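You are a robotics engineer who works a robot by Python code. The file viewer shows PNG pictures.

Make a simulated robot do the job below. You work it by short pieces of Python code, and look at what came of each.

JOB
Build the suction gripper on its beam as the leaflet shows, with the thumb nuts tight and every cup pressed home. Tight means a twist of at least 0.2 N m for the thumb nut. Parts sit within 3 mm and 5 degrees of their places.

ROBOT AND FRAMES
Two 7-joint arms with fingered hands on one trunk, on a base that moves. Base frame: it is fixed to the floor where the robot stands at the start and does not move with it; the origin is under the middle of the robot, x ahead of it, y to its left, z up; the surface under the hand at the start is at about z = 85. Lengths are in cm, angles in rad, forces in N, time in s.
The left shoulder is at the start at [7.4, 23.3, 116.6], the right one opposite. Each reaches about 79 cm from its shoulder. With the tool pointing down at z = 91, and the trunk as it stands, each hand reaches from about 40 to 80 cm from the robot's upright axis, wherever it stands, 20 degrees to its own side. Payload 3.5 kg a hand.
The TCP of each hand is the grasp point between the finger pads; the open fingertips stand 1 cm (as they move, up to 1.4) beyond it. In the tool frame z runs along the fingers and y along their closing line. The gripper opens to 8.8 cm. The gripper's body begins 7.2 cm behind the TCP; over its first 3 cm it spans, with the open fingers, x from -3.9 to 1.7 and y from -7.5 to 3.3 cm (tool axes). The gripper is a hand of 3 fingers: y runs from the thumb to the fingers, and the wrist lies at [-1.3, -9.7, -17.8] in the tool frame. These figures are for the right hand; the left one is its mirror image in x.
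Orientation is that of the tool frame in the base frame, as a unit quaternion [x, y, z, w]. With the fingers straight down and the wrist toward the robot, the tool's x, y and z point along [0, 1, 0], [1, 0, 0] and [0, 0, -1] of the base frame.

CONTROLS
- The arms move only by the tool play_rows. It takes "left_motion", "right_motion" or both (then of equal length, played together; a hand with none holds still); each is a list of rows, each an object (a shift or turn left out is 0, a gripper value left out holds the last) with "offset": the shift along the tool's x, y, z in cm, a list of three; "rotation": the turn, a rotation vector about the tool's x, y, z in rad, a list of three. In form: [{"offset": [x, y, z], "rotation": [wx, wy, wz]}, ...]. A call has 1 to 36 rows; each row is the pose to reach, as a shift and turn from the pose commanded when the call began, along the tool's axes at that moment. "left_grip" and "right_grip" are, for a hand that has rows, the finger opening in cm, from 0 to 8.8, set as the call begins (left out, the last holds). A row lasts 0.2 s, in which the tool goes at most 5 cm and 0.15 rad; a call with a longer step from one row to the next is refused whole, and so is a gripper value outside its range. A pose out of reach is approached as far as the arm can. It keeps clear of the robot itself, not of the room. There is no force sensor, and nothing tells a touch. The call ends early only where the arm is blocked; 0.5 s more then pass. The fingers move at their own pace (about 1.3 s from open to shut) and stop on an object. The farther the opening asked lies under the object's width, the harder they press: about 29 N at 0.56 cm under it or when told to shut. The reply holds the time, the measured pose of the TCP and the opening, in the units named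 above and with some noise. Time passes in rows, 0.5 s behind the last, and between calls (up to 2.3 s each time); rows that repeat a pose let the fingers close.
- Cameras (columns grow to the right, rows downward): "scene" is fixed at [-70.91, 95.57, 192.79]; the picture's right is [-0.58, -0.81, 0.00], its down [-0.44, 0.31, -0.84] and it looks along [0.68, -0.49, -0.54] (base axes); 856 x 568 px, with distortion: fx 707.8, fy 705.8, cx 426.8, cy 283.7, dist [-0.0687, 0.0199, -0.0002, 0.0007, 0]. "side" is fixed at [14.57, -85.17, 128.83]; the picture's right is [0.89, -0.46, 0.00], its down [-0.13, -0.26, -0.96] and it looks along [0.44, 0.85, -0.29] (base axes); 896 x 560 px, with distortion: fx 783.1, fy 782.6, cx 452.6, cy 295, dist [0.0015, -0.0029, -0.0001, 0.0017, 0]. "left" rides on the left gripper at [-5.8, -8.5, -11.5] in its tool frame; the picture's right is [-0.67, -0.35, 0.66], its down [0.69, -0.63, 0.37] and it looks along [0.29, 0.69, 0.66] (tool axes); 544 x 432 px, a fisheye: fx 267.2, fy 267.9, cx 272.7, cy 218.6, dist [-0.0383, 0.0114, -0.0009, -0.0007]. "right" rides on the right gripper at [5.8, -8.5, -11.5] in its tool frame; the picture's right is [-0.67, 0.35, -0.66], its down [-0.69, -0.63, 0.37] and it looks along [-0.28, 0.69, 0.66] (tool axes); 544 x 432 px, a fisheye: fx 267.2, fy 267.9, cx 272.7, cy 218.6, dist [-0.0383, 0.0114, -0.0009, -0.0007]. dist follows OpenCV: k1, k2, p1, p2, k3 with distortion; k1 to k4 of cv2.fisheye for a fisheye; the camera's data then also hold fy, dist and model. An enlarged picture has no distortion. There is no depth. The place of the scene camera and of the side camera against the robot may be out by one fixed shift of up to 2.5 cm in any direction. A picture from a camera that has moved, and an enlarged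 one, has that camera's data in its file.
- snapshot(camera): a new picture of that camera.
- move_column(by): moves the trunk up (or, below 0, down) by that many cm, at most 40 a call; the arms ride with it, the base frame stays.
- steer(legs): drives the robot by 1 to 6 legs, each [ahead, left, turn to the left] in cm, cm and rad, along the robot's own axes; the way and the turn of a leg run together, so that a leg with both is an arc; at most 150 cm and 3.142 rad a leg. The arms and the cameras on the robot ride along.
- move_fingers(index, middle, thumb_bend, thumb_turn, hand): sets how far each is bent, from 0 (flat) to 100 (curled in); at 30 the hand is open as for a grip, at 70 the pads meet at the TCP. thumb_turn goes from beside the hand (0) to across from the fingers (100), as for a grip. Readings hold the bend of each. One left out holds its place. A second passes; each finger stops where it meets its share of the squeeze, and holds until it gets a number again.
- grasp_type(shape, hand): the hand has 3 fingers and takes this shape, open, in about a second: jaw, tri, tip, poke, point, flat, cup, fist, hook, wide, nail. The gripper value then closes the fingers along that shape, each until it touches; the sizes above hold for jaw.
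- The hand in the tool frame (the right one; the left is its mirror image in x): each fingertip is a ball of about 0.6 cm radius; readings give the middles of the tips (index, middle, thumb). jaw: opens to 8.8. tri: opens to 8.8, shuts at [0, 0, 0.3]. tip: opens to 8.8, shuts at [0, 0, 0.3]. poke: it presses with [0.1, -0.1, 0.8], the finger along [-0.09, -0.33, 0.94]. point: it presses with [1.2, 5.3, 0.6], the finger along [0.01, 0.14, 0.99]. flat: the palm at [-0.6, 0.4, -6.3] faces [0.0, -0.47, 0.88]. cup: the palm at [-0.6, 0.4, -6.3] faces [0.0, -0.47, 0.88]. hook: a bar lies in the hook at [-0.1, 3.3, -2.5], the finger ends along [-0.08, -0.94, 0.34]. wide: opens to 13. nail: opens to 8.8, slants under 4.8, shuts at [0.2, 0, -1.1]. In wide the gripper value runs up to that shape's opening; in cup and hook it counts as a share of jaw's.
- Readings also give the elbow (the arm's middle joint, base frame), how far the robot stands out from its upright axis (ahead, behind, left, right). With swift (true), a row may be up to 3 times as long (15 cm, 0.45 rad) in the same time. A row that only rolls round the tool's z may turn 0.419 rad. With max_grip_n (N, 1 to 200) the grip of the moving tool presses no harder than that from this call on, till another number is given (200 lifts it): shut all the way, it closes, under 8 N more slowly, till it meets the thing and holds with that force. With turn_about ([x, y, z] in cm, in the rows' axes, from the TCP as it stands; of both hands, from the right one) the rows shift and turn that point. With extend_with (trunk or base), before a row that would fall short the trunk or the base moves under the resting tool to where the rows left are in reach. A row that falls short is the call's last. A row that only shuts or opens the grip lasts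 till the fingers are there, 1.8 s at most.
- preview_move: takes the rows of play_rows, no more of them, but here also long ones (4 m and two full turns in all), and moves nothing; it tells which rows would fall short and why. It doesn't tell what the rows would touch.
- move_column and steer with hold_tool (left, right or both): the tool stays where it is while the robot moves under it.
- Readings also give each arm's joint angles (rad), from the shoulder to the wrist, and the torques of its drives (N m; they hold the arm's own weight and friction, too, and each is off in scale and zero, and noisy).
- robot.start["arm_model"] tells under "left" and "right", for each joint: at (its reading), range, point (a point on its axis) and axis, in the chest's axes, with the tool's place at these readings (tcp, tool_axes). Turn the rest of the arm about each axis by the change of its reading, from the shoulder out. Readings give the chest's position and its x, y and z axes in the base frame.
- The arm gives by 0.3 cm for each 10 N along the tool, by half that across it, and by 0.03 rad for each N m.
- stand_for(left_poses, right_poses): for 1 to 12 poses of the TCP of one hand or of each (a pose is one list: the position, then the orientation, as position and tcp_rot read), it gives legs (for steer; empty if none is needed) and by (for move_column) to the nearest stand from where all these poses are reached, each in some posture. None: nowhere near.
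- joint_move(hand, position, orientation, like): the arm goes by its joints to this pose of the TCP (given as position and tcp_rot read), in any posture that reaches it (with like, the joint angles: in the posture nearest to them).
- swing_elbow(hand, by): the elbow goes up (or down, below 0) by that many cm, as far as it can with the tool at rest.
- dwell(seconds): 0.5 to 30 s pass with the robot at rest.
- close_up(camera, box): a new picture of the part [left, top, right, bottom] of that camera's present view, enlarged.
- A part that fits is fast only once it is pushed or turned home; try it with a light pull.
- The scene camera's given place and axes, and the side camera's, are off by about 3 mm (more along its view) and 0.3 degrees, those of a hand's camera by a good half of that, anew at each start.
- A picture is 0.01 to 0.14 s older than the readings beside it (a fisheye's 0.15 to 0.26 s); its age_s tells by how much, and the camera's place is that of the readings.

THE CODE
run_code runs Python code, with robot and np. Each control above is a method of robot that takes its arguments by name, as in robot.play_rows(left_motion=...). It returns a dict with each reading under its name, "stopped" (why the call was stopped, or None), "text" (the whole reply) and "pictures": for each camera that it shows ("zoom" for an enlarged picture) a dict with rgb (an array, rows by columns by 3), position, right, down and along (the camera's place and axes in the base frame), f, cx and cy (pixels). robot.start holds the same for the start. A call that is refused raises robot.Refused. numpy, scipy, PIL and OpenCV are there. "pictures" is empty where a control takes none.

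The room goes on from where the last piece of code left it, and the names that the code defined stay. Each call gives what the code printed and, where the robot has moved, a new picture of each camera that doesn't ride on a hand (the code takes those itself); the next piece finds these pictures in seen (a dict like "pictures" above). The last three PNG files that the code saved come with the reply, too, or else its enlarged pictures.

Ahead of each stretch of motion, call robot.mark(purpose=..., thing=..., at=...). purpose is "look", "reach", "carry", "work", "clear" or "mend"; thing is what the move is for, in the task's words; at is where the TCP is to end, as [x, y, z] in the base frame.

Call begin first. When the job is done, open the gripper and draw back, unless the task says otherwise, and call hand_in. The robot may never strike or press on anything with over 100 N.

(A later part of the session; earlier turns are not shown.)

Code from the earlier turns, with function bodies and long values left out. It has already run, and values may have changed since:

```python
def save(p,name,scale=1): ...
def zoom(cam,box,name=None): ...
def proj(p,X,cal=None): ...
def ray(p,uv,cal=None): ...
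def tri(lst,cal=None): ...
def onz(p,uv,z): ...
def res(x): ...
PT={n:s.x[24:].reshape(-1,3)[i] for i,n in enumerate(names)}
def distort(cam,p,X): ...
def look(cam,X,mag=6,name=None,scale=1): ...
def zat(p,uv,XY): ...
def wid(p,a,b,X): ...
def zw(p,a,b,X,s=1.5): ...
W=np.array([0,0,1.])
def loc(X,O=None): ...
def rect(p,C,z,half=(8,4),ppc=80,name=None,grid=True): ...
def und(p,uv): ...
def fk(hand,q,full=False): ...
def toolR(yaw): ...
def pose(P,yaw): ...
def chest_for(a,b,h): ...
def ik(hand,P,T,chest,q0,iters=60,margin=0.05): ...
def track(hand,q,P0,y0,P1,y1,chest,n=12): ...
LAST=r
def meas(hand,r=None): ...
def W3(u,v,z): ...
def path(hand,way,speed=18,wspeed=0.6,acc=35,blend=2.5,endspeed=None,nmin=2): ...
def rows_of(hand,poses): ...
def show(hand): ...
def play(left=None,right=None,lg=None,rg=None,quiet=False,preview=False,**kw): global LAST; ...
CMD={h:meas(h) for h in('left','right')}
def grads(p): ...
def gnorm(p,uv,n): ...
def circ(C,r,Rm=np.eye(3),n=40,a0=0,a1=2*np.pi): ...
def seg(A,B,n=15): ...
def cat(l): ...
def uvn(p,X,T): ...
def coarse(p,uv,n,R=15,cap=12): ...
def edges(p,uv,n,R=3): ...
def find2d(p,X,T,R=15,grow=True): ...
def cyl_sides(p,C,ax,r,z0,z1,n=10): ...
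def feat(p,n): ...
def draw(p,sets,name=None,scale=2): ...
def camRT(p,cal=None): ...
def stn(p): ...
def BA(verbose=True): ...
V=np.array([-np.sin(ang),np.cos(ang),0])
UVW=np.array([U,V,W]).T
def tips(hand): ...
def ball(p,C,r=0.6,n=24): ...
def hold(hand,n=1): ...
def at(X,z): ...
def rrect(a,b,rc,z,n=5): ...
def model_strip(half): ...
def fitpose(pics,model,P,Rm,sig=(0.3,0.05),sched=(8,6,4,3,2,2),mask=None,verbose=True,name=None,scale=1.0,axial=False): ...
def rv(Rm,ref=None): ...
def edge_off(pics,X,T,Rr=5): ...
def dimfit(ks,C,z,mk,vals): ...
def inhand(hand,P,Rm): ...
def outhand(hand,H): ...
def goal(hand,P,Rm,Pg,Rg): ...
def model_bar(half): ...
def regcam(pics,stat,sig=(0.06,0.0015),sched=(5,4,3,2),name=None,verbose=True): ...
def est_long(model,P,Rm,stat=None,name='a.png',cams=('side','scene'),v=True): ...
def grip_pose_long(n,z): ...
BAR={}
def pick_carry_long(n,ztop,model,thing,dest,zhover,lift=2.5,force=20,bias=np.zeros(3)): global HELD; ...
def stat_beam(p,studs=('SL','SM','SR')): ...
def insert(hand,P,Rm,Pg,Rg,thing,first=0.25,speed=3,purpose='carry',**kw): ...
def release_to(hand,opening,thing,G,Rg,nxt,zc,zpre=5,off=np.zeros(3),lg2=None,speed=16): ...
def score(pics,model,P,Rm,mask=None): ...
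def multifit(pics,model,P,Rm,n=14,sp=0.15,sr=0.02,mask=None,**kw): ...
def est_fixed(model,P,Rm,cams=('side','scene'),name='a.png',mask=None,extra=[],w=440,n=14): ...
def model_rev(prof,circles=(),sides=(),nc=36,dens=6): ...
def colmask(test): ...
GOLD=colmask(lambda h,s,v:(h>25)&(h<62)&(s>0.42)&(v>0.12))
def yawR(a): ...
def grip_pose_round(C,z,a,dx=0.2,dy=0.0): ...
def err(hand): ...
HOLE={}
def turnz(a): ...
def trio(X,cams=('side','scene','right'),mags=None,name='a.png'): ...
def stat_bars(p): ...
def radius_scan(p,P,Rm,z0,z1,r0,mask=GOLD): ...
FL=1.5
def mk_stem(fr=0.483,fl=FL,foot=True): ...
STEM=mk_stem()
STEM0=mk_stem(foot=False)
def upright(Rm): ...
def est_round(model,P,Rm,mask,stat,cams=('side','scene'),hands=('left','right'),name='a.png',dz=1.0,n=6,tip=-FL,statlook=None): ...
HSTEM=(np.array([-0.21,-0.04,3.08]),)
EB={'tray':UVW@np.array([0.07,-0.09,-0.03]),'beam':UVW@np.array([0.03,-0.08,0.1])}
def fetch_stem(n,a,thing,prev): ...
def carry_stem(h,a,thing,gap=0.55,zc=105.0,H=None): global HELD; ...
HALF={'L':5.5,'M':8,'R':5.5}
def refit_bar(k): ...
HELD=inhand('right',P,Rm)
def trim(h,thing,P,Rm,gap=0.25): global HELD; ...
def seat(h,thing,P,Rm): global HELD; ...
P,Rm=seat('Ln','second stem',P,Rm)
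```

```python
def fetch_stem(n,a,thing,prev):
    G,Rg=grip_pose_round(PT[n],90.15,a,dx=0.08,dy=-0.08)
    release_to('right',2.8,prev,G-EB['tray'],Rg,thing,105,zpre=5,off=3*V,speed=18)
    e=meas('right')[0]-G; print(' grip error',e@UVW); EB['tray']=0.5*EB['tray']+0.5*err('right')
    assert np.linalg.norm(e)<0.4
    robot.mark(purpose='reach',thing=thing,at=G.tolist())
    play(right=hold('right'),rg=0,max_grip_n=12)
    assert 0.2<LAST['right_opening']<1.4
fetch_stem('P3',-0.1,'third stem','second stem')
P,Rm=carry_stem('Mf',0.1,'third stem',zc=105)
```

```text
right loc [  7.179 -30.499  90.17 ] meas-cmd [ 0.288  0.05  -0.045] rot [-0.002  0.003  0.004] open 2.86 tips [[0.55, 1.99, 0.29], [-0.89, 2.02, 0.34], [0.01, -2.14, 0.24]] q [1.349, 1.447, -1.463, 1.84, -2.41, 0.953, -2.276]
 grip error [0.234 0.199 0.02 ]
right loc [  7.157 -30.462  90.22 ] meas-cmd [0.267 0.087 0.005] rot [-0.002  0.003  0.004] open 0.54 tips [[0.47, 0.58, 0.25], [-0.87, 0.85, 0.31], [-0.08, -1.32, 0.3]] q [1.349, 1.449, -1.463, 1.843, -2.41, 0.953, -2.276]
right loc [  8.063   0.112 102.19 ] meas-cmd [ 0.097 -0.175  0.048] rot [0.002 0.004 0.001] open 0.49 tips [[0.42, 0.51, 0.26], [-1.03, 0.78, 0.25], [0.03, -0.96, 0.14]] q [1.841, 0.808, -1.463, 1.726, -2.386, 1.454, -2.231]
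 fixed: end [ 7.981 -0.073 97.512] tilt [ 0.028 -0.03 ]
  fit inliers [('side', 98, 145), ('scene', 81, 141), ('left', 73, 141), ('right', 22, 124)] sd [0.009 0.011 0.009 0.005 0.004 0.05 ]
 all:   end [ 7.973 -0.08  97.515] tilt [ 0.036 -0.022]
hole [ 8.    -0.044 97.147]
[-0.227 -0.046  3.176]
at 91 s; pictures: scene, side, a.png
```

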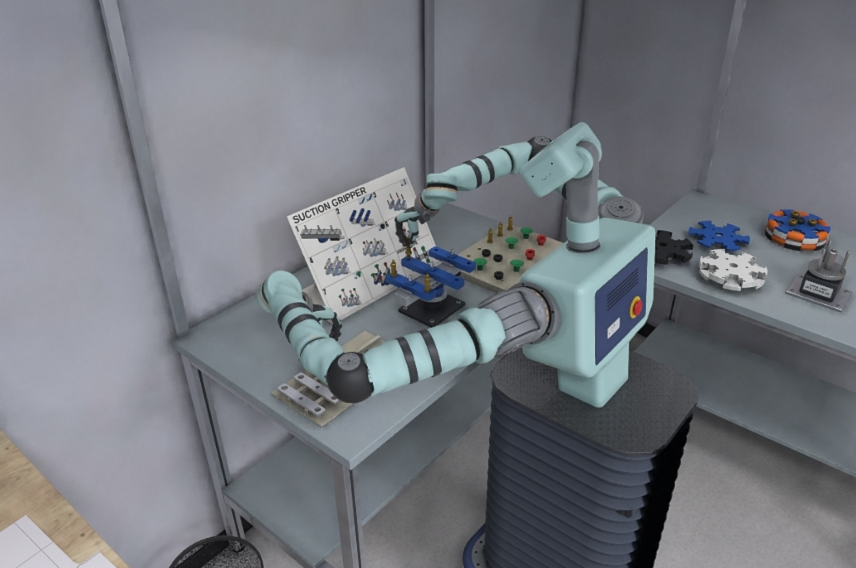

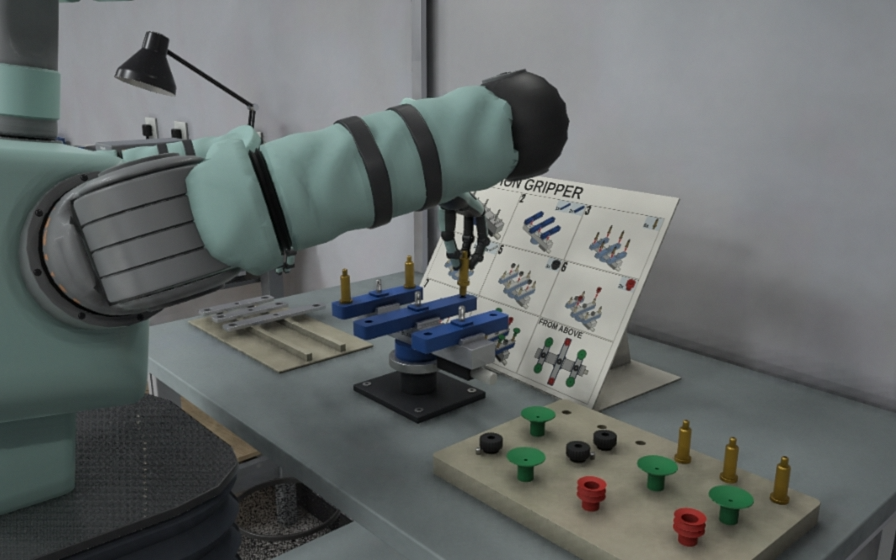

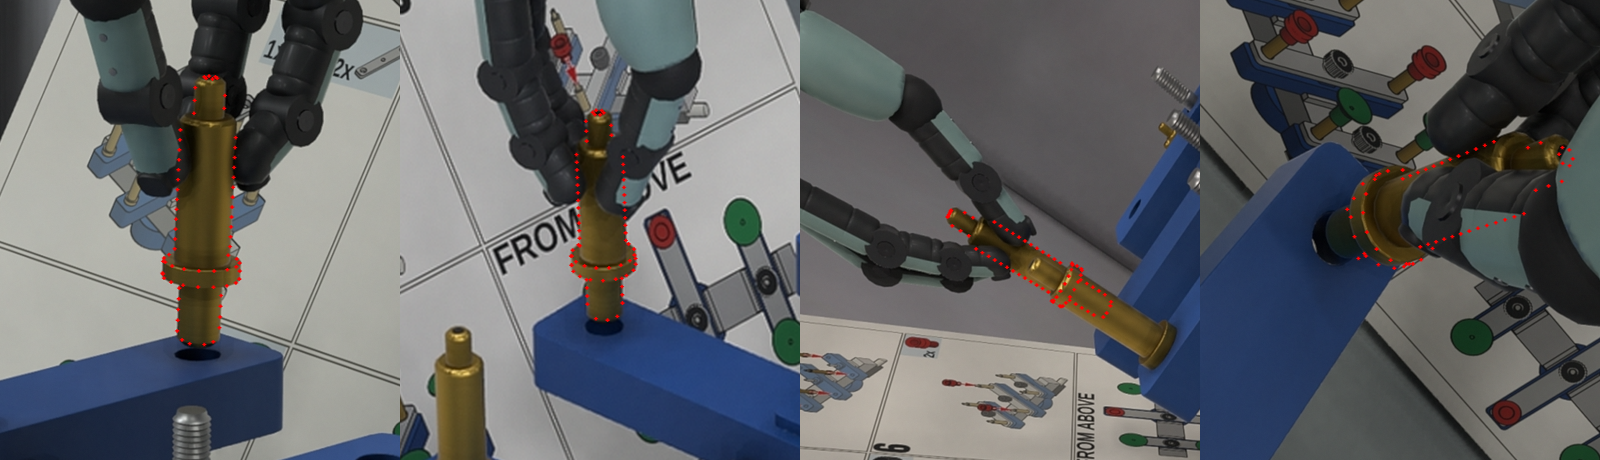

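```python
def enter(hand,P,Rm,endoff,mouth,depth,final,Rfinal,thing,purpose='carry',**kw):
    """part's end (P+endoff*axis) goes to the mouth, in by depth at the present lean, then straightens down to the final pose"""
    E=P+endoff*Rm[:,2]; Pc,Rc=CMD[hand]; gap=E[2]-mouth[2]; d=mouth-E; d[2]=0
    rows=[(Pc+d-W*max(0,(gap-0.25))*0.7,Rc)]
    z0=rows[0][0][2]-Pc[2]
    for z in np.linspace(z0,-(gap+depth),4)[1:]: rows.append((Pc+d+W*z,Rc))
    Pf,Rf=goal(hand,P,Rm,final,Rfinal); sv=CMD[hand]; CMD[hand]=rows[-1]
    rows+=path(hand,[(Pf,Rf)],speed=2.5,wspeed=0.15,acc=30,endspeed=4); CMD[hand]=sv
    robot.mark(purpose=purpose,thing=thing,at=Pf.tolist())
    return play(**{hand:rows},**kw)
def seat(h,thing,P,Rm):
    global HELD
    HELD=inhand('right',P,Rm)
    enter('right',P,Rm,-FL,HOLE[h],0.35,HOLE[h]+[0,0,0.03],upright(Rm),thing)
    EB['beam']=0.5*EB['beam']+0.5*err('right')
    P,Rm=est_round(STEM0,*outhand('right',HELD),GOLD,stat_bars,tip=0); print('hole',loc(HOLE[h]))
    return P,Rm
P,Rm=seat('Mf','third stem',P,Rm)
```

```text
right loc [  7.863   0.258 100.33 ] meas-cmd [ 0.038 -0.165  0.039] rot [0.006 0.009 0.001] open 0.47 tips [[0.42, 0.51, 0.26], [-1.03, 0.78, 0.25], [-0.1, -0.99, 0.16]] q [1.822, 0.794, -1.497, 1.759, -2.466, 1.443, -2.166]
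 fixed: end [ 7.985 -0.078 97.188] tilt [-0.    -0.032]
  fit inliers [('side', 72, 119), ('scene', 63, 119), ('left', 32, 115), ('right', 11, 119)] sd [0.014 0.015 0.011 0.005 0.006 0.05 ]
 all:   end [ 7.984 -0.075 97.187] tilt [ 0.    -0.032]
hole [ 8.    -0.044 97.147]
at 93 s; pictures: scene, side, a.png
```

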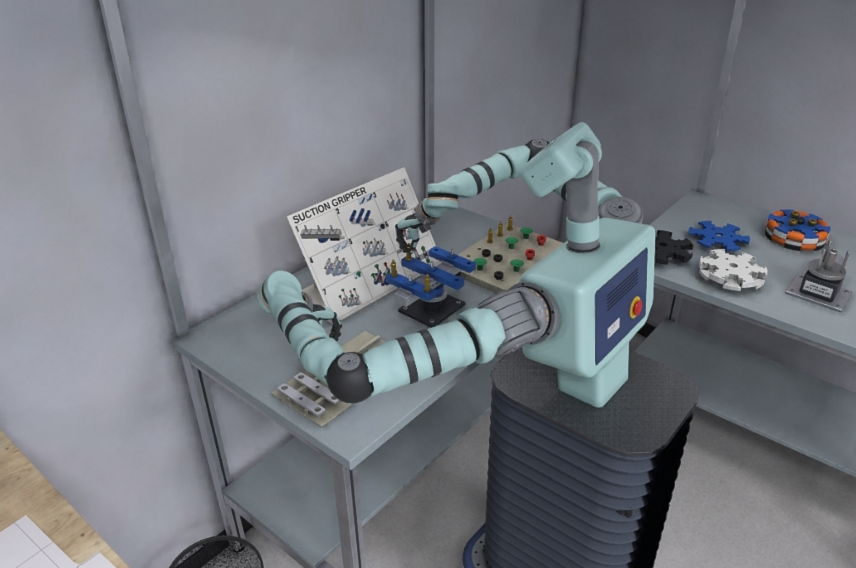

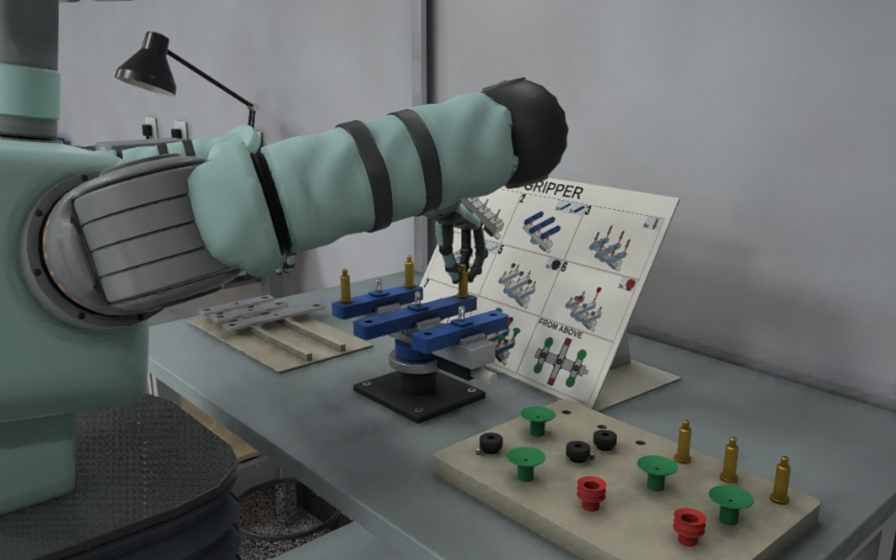

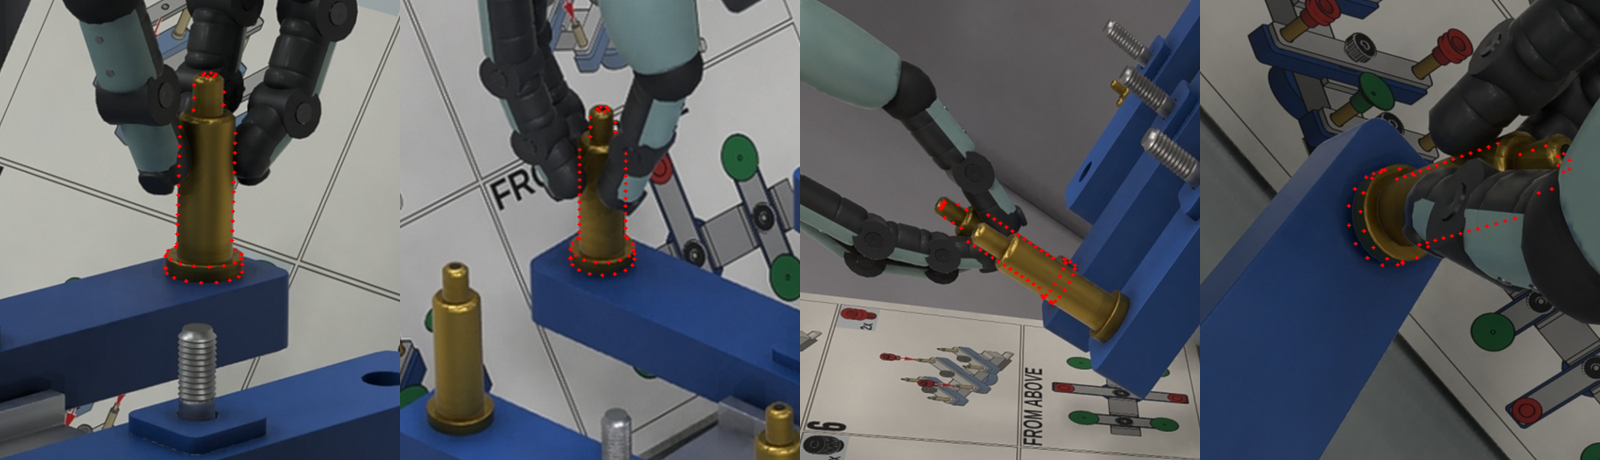

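```python
HSTEM=(np.array([-0.21,-0.04,3.14]),)
fetch_stem('P4',-0.2,'fourth stem','third stem')
P,Rm=carry_stem('Mn',0.1,'fourth stem',zc=106)
refit_bar('M'); print(loc(HOLE['Mn']))
```

```text
right loc [  6.813 -35.988  90.13 ] meas-cmd [ 0.029  0.057 -0.075] rot [ 0.004  0.005 -0.   ] open 2.59 tips [[0.46, 1.88, 0.38], [-1.05, 1.94, 0.24], [0.01, -2.05, 0.21]] q [1.316, 1.511, -1.471, 1.77, -2.342, 0.894, -2.285]
 grip error [-0.142  0.106 -0.02 ]
right loc [  6.815 -36.019  90.11 ] meas-cmd [ 0.031  0.025 -0.095] rot [ 0.003  0.007 -0.002] open 0.55 tips [[0.5, 0.75, 0.34], [-0.93, 0.95, 0.3], [-0.05, -0.98, 0.24]] q [1.316, 1.511, -1.471, 1.77, -2.342, 0.894, -2.285]
right loc [ -7.854   0.276 102.22 ] meas-cmd [ 0.173 -0.042 -0.03 ] rot [ 0.     0.003 -0.001] open 0.31 tips [[0.5, 0.23, 0.34], [-0.96, 0.99, 0.28], [0.09, -0.83, 0.2]] q [1.925, 0.883, -1.447, 2.316, -2.522, 1.754, -1.866]
 fixed: end [-7.874 -0.059 97.617] tilt [ 0.041 -0.032]
  fit inliers [('side', 68, 144), ('scene', 70, 141), ('left', 91, 143), ('right', 16, 125)] sd [0.008 0.011 0.009 0.006 0.004 0.05 ]
 all:   end [-7.864 -0.043 97.635] tilt [ 0.036 -0.039]
hole [-8.    -0.037 97.147]
[-0.382  0.016  3.087]
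  fit inliers [('side', 155, 224), ('scene', 164, 224)] sd [0.012 0.012 0.005 0.004 0.001 0.002]
 fixed [ 0.003 -0.035 97.145] [ 0.  0. -0.]
[-7.997 -0.035 97.146]
at 106 s; pictures: scene, side, a.png
```

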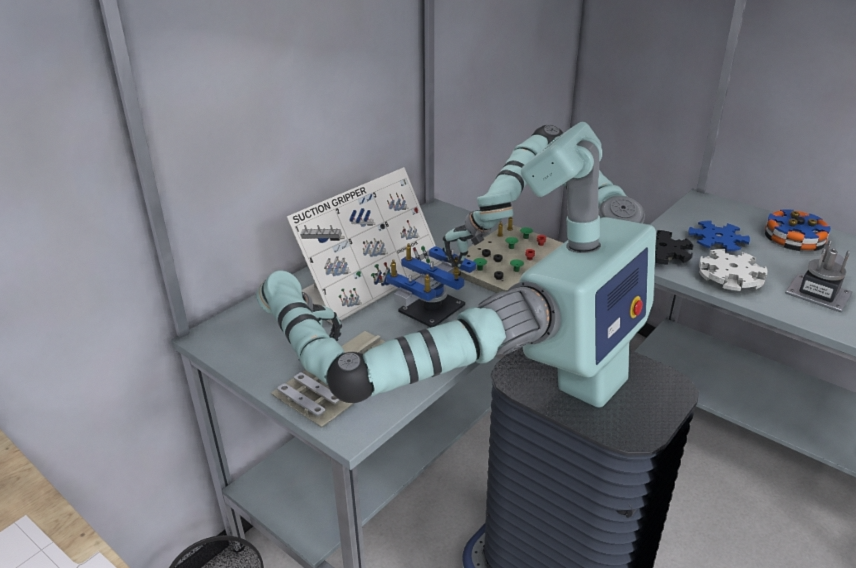

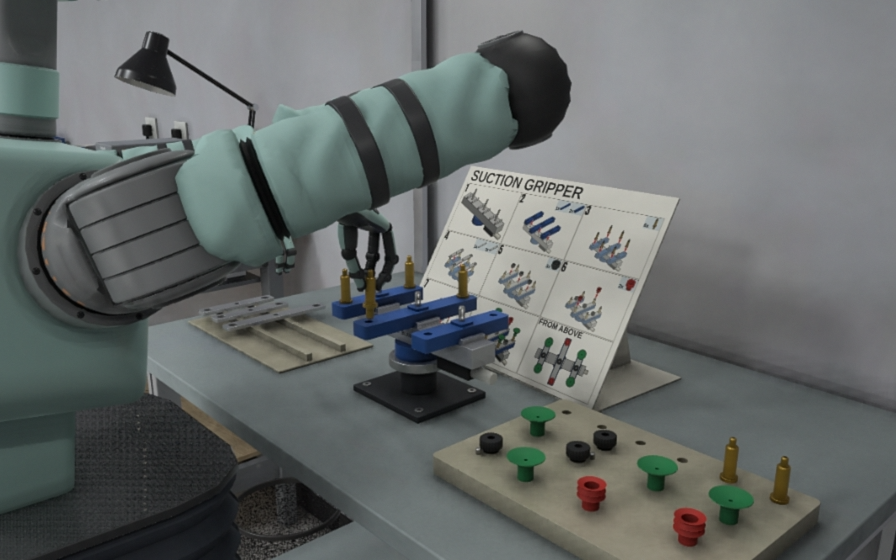

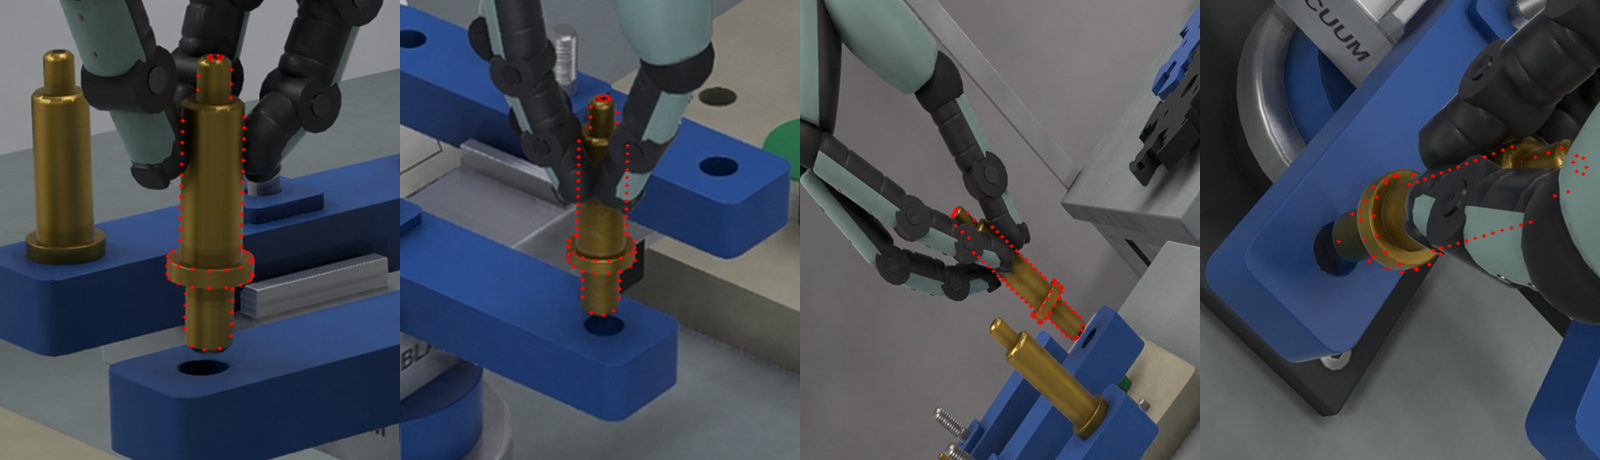

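```python
P,Rm=seat('Mn','fourth stem',P,Rm)
```

```text
right loc [ -8.332   0.423 100.35 ] meas-cmd [-0.006 -0.084  0.086] rot [ 0.003  0.002 -0.001] open 0.26 tips [[0.48, 0.19, 0.22], [-0.96, 0.99, 0.28], [-0.16, -0.77, 0.18]] q [1.936, 0.824, -1.52, 2.335, -2.616, 1.796, -1.815]
 fixed: end [-8.037 -0.055 97.229] tilt [-0.008 -0.018]
  fit inliers [('side', 55, 119), ('scene', 47, 119), ('left', 57, 116), ('right', 27, 119)] sd [0.013 0.013 0.01  0.005 0.005 0.05 ]
 all:   end [-8.026 -0.053 97.235] tilt [-0.014 -0.02 ]
hole [-7.997 -0.035 97.146]
at 108 s; pictures: scene, side, a.png
```

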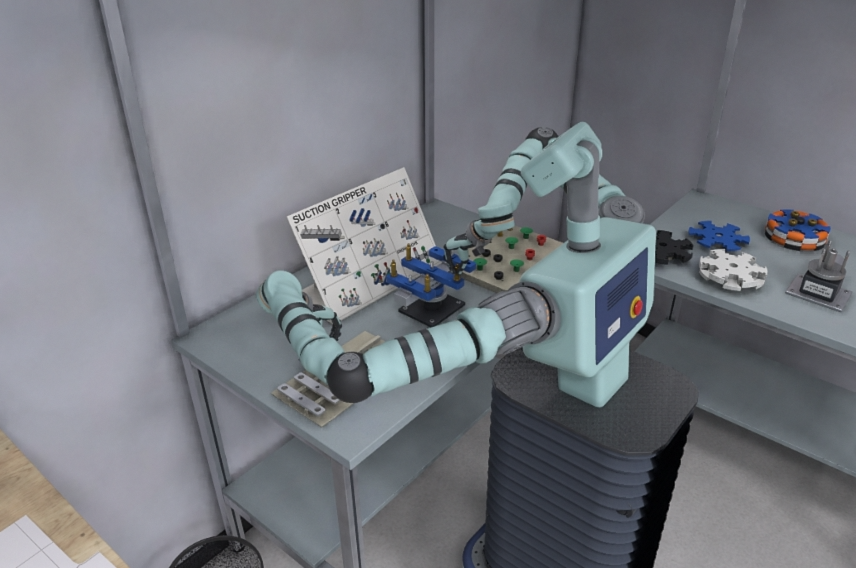

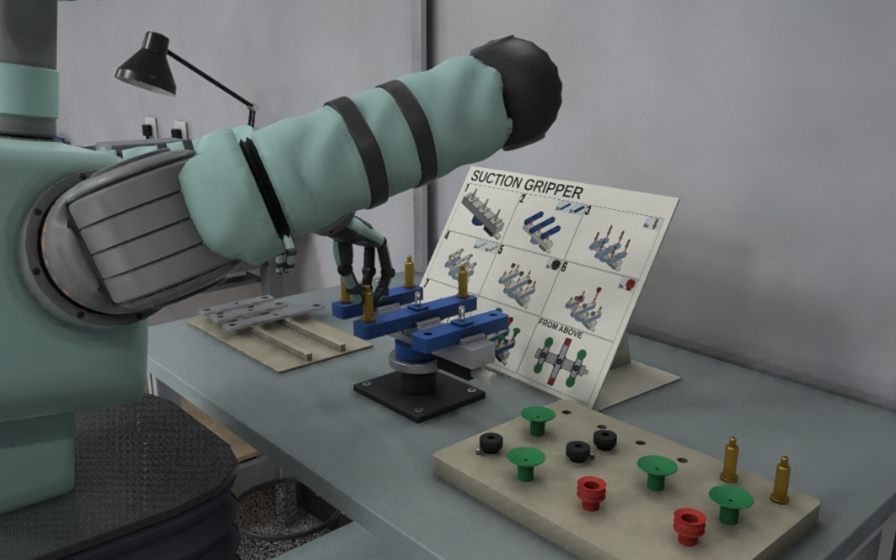

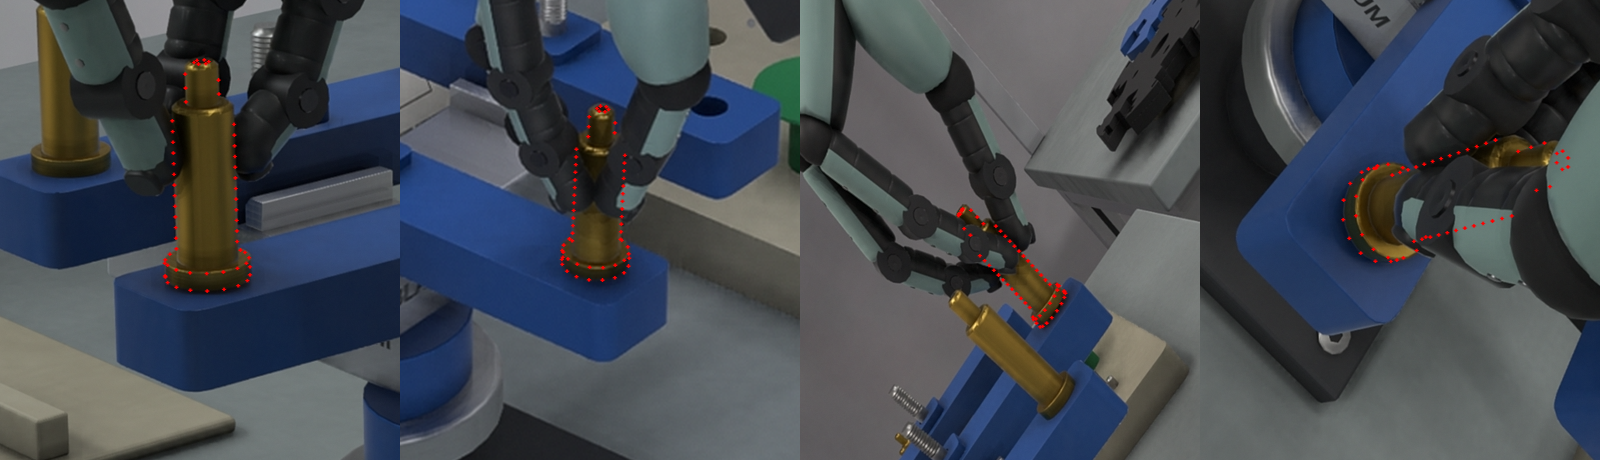

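```python
def fetch_stem(n,a,thing,prev):
    G,Rg=grip_pose_round(PT[n],90.15,a,dx=0.0,dy=-0.05)
    release_to('right',2.8,prev,G-EB['tray'],Rg,thing,105,zpre=5,off=3*V,speed=18)
    e=meas('right')[0]-G; print(' grip error',e@UVW); EB['tray']=0.5*EB['tray']+0.5*err('right')
    assert np.linalg.norm(e)<0.4
    robot.mark(purpose='reach',thing=thing,at=G.tolist())
    play(right=hold('right'),rg=0,max_grip_n=12)
    assert 0.2<LAST['right_opening']<1.4
fetch_stem('P5',-0.3,'fifth stem','fourth stem')
P,Rm=carry_stem('Rf',0.0,'fifth stem',zc=105)
```

```text
right loc [  7.035 -41.684  90.14 ] meas-cmd [ 0.163 -0.108 -0.075] rot [0.003 0.006 0.008] open 2.76 tips [[0.49, 1.94, 0.32], [-0.9, 2.08, 0.31], [-0.15, -1.99, 0.17]] q [1.344, 1.555, -1.541, 1.662, -2.236, 0.82, -2.323]
 grip error [ 0.063 -0.112 -0.01 ]
right loc [  7.181 -41.484  90.26 ] meas-cmd [0.309 0.091 0.045] rot [0.003 0.006 0.008] open 0.58 tips [[0.48, 1.0, 0.3], [-1.0, 0.58, 0.29], [0.04, -0.98, 0.17]] q [1.344, 1.553, -1.541, 1.662, -2.238, 0.822, -2.323]
right loc [  5.801  -8.247 102.33 ] meas-cmd [ 0.227 -0.107  0.079] rot [ 0.    -0.     0.003] open 0.42 tips [[0.48, 1.0, 0.3], [-1.02, 0.47, 0.37], [0.04, -0.98, 0.17]] q [1.798, 1.061, -1.468, 1.948, -2.421, 1.48, -2.178]
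 fixed: end [ 5.726 -8.153 97.85 ] tilt [0.043 0.006]
  fit inliers [('side', 80, 145), ('scene', 109, 142), ('left', 96, 143), ('right', 57, 124)] sd [0.008 0.009 0.008 0.004 0.003 0.05 ]
 all:   end [ 5.735 -8.142 97.851] tilt [0.04  0.003]
hole [ 5.554 -8.463 97.147]
[ 0.109 -0.006  2.98 ]
at 121 s; pictures: scene, side, a.png
```

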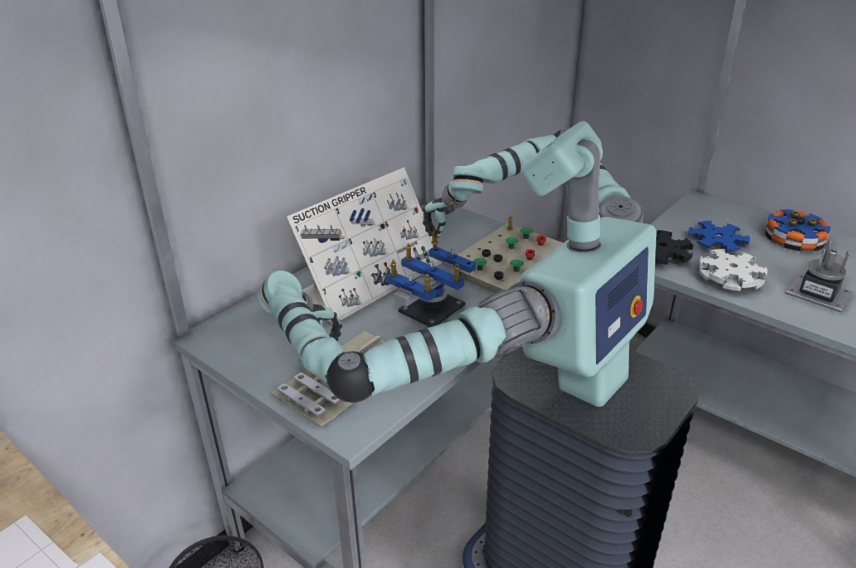

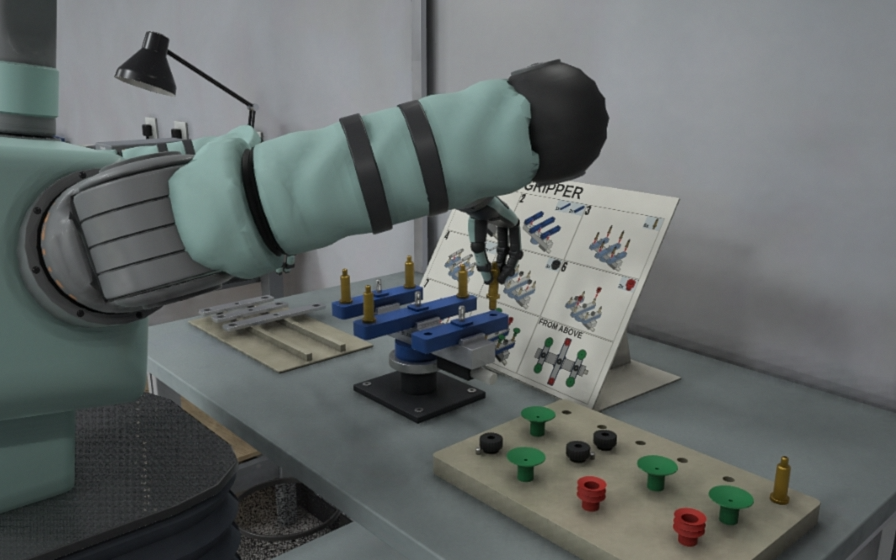

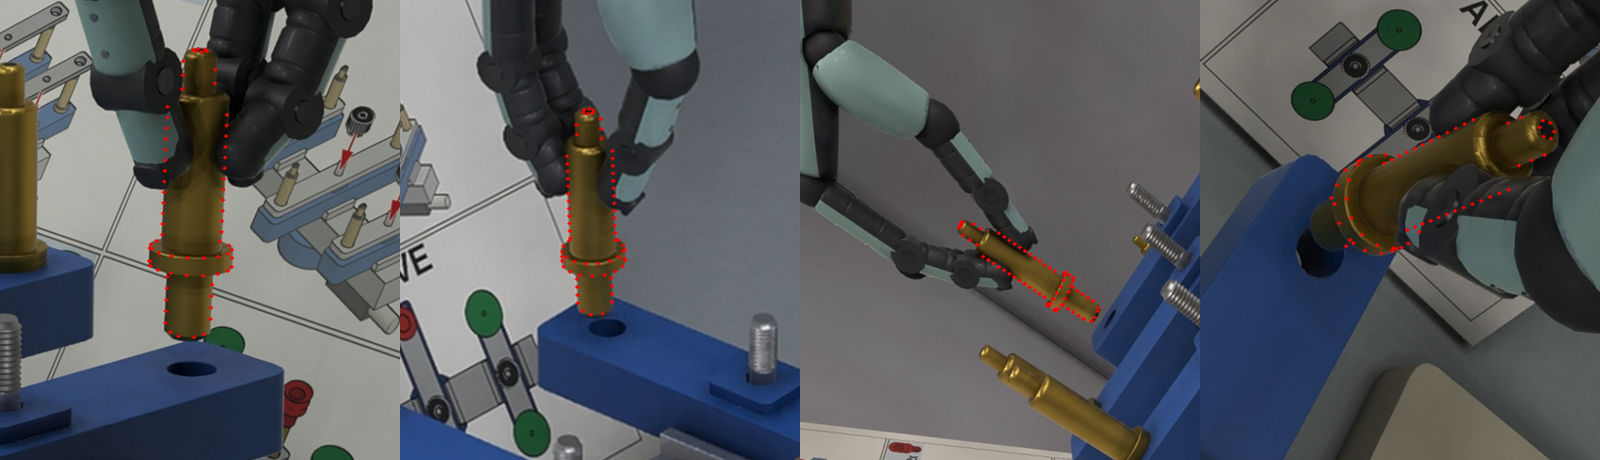

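```python
P,Rm=trim('Rf','fifth stem',P,Rm,0.3)
off=(P-FL*Rm[:,2]-HOLE['Rf'])
if np.hypot(*off[:2])<0.2 and off[2]>0.1: P,Rm=seat('Rf','fifth stem',P,Rm)
```

```text
right loc [  5.381  -8.467 101.94 ] meas-cmd [0.163 0.004 0.103] rot [-0.002  0.002  0.004] open 0.42 tips [[0.48, 1.0, 0.3], [-1.02, 0.47, 0.37], [0.04, -0.98, 0.17]] q [1.782, 1.082, -1.477, 2.0, -2.484, 1.471, -2.126]
 fixed: end [ 5.462 -8.436 97.304] tilt [ 0.012 -0.002]
  fit inliers [('side', 55, 145), ('scene', 93, 141), ('left', 87, 144), ('right', 29, 124)] sd [0.009 0.013 0.01  0.004 0.004 0.05 ]
 all:   end [ 5.456 -8.46  97.325] tilt [0.013 0.013]
hole [ 5.554 -8.463 97.147]
right loc [  5.338  -8.59  100.32 ] meas-cmd [ 0.079 -0.06   0.136] rot [-0.002 -0.001  0.001] open 0.41 tips [[0.44, 0.95, 0.19], [-1.02, 0.47, 0.37], [0.04, -0.98, 0.17]] q [1.744, 1.079, -1.487, 2.014, -2.538, 1.443, -2.077]
 fixed: end [ 5.577 -8.486 97.178] tilt [ 0.003 -0.016]
  fit inliers [('side', 47, 120), ('scene', 61, 119), ('left', 65, 116), ('right', 42, 118)] sd [0.013 0.012 0.01  0.004 0.005 0.05 ]
 all:   end [ 5.578 -8.473 97.167] tilt [ 0.01  -0.012]
hole [ 5.554 -8.463 97.147]
at 124 s; pictures: scene, side, a.png
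```

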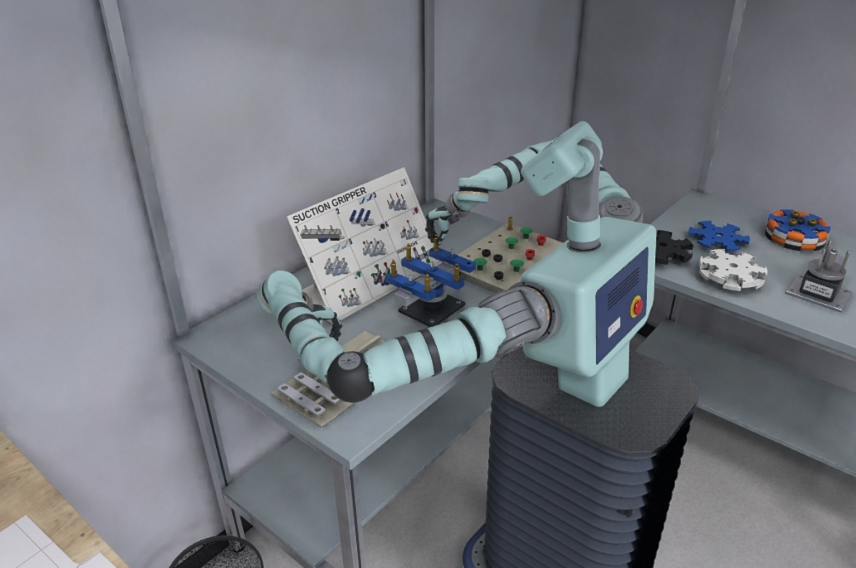

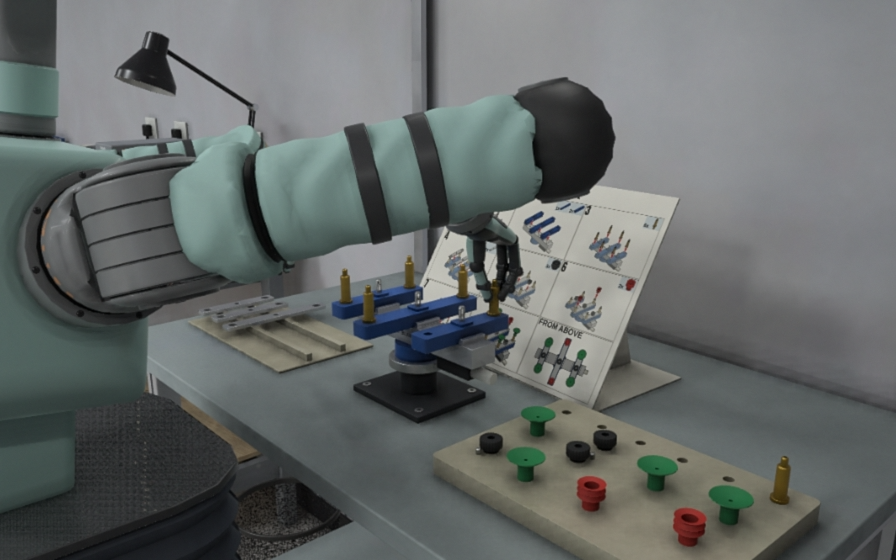

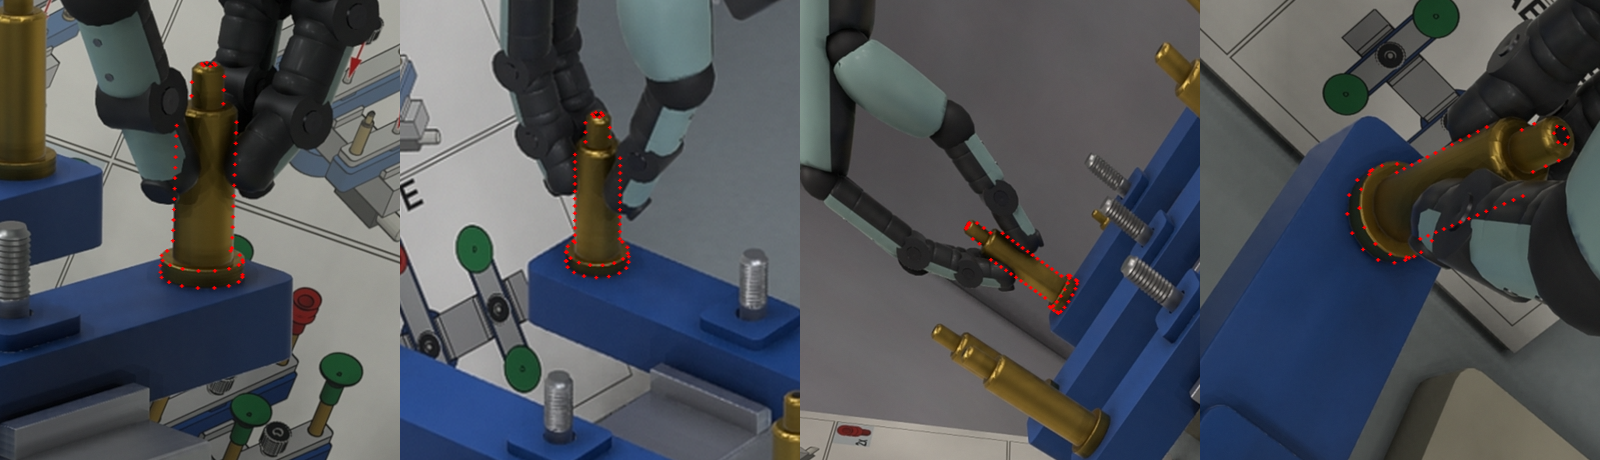

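```python
def fetch_stem(n,a,thing,prev):
    G,Rg=grip_pose_round(PT[n],90.15,a,dx=0.08,dy=-0.05)
    release_to('right',2.8,prev,G-EB['tray'],Rg,thing,105,zpre=5,off=3*V,speed=18)
    e=meas('right')[0]-G; print(' grip error',e@UVW); EB['tray']=0.5*EB['tray']+0.5*err('right')
    assert np.linalg.norm(e)<0.4
    robot.mark(purpose='reach',thing=thing,at=G.tolist())
    play(right=hold('right'),rg=0,max_grip_n=12)
    assert 0.2<LAST['right_opening']<1.4
    t=np.array(LAST['right_fingertips']); return -0.15+0.55*(t[0,1]-t[1,1])
hx=fetch_stem('P6',-0.4,'sixth stem','fifth stem')
P,Rm=carry_stem('Rn',0.0,'sixth stem',zc=106,H=[hx,-0.02,3.1])
refit_bar('R'); print(loc(HOLE['Rn']))
```

```text
right loc [  7.006 -46.879  90.24 ] meas-cmd [ 0.122 -0.045  0.02 ] rot [0.008 0.002 0.004] open 2.74 tips [[0.5, 1.98, 0.34], [-0.93, 2.01, 0.32], [-0.08, -2.11, 0.27]] q [1.346, 1.578, -1.578, 1.545, -2.135, 0.771, -2.363]
 grip error [-0.009  0.008  0.09 ]
right loc [  6.999 -46.867  90.24 ] meas-cmd [ 0.115 -0.032  0.02 ] rot [0.01  0.003 0.004] open 0.27 tips [[0.52, 0.58, 0.43], [-0.97, 0.8, 0.31], [0.0, -0.97, 0.28]] q [1.344, 1.578, -1.578, 1.545, -2.135, 0.771, -2.363]
right loc [ -5.353  -8.102 102.34 ] meas-cmd [ 0.124 -0.02   0.154] rot [ 0.001 -0.002 -0.005] open 0.09 tips [[0.44, -0.02, 0.34], [-1.07, 0.93, 0.47], [0.02, -0.92, 0.19]] q [1.84, 1.168, -1.459, 2.379, -2.519, 1.672, -1.948]
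 fixed: end [-5.506 -8.434 97.668] tilt [ 0.047 -0.062]
  fit inliers [('side', 77, 145), ('scene', 81, 142), ('left', 58, 144), ('right', 19, 127)] sd [0.008 0.011 0.009 0.005 0.005 0.05 ]
 all:   end [-5.499 -8.424 97.671] tilt [ 0.043 -0.065]
hole [-5.446 -8.438 97.147]
[-0.424 -0.085  3.173]
  fit inliers [('side', 137, 204), ('scene', 145, 204)] sd [0.013 0.013 0.006 0.004 0.002 0.003]
 fixed [ 0.052 -8.445 97.143] [-0.002  0.001 -0.002]
[-5.448 -8.435 97.147]
at 138 s; pictures: scene, side, a.png
```

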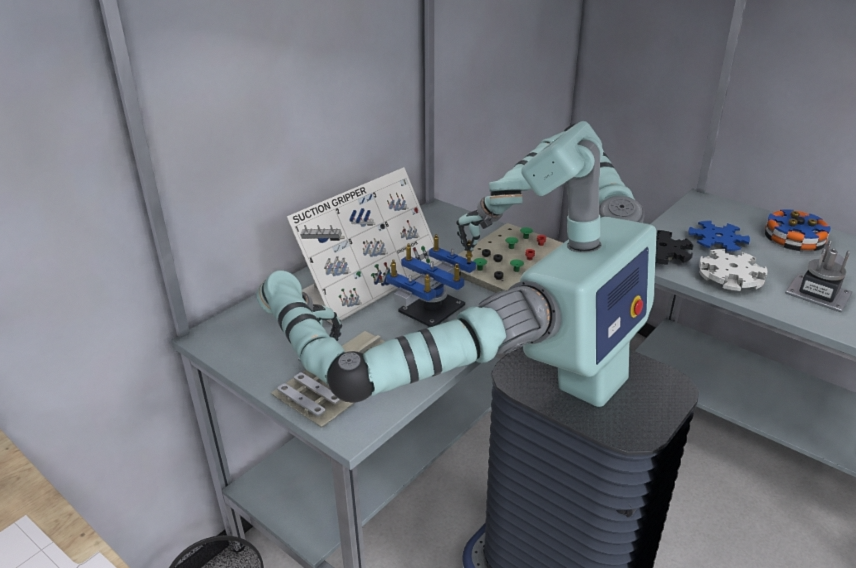

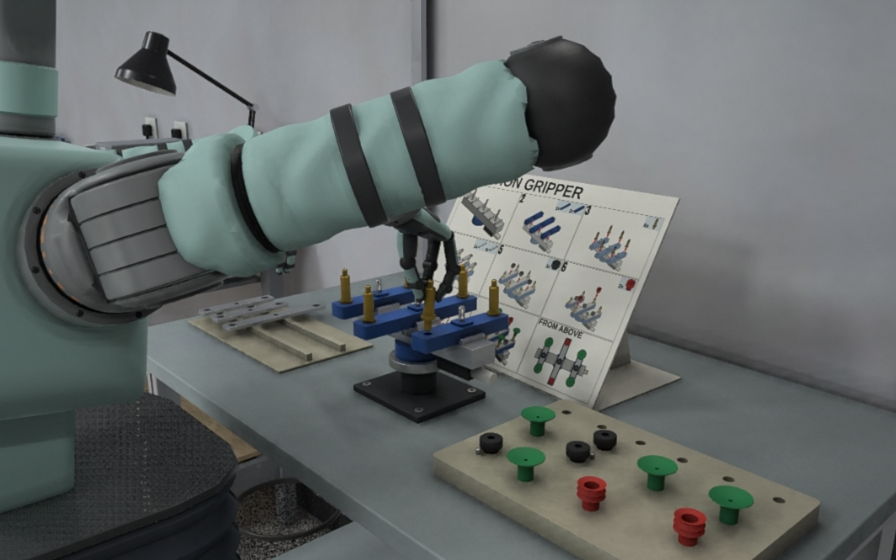

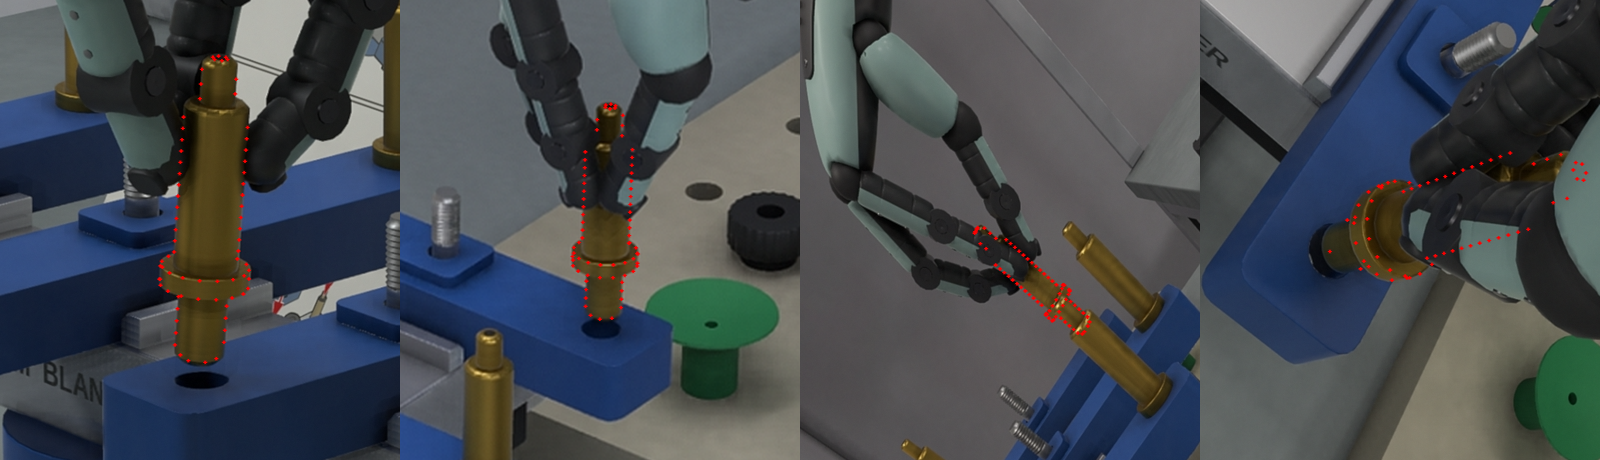

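```python
P,Rm=seat('Rn','sixth stem',P,Rm)
```

```text
right loc [ -5.555  -7.851 100.34 ] meas-cmd [ 0.064 -0.052  0.184] rot [ 0.005  0.007 -0.003] open 0.13 tips [[0.44, -0.02, 0.34], [-1.07, 0.93, 0.47], [-0.08, -0.88, 0.16]] q [1.852, 1.094, -1.539, 2.393, -2.644, 1.742, -1.909]
 fixed: end [-5.464 -8.493 97.215] tilt [0.015 0.002]
  fit inliers [('side', 42, 120), ('scene', 45, 120), ('left', 36, 116), ('right', 24, 118)] sd [0.014 0.014 0.011 0.006 0.005 0.05 ]
 all:   end [-5.45  -8.499 97.234] tilt [ 0.002 -0.007]
hole [-5.448 -8.435 97.147]
at 140 s; pictures: scene, side, a.png
```

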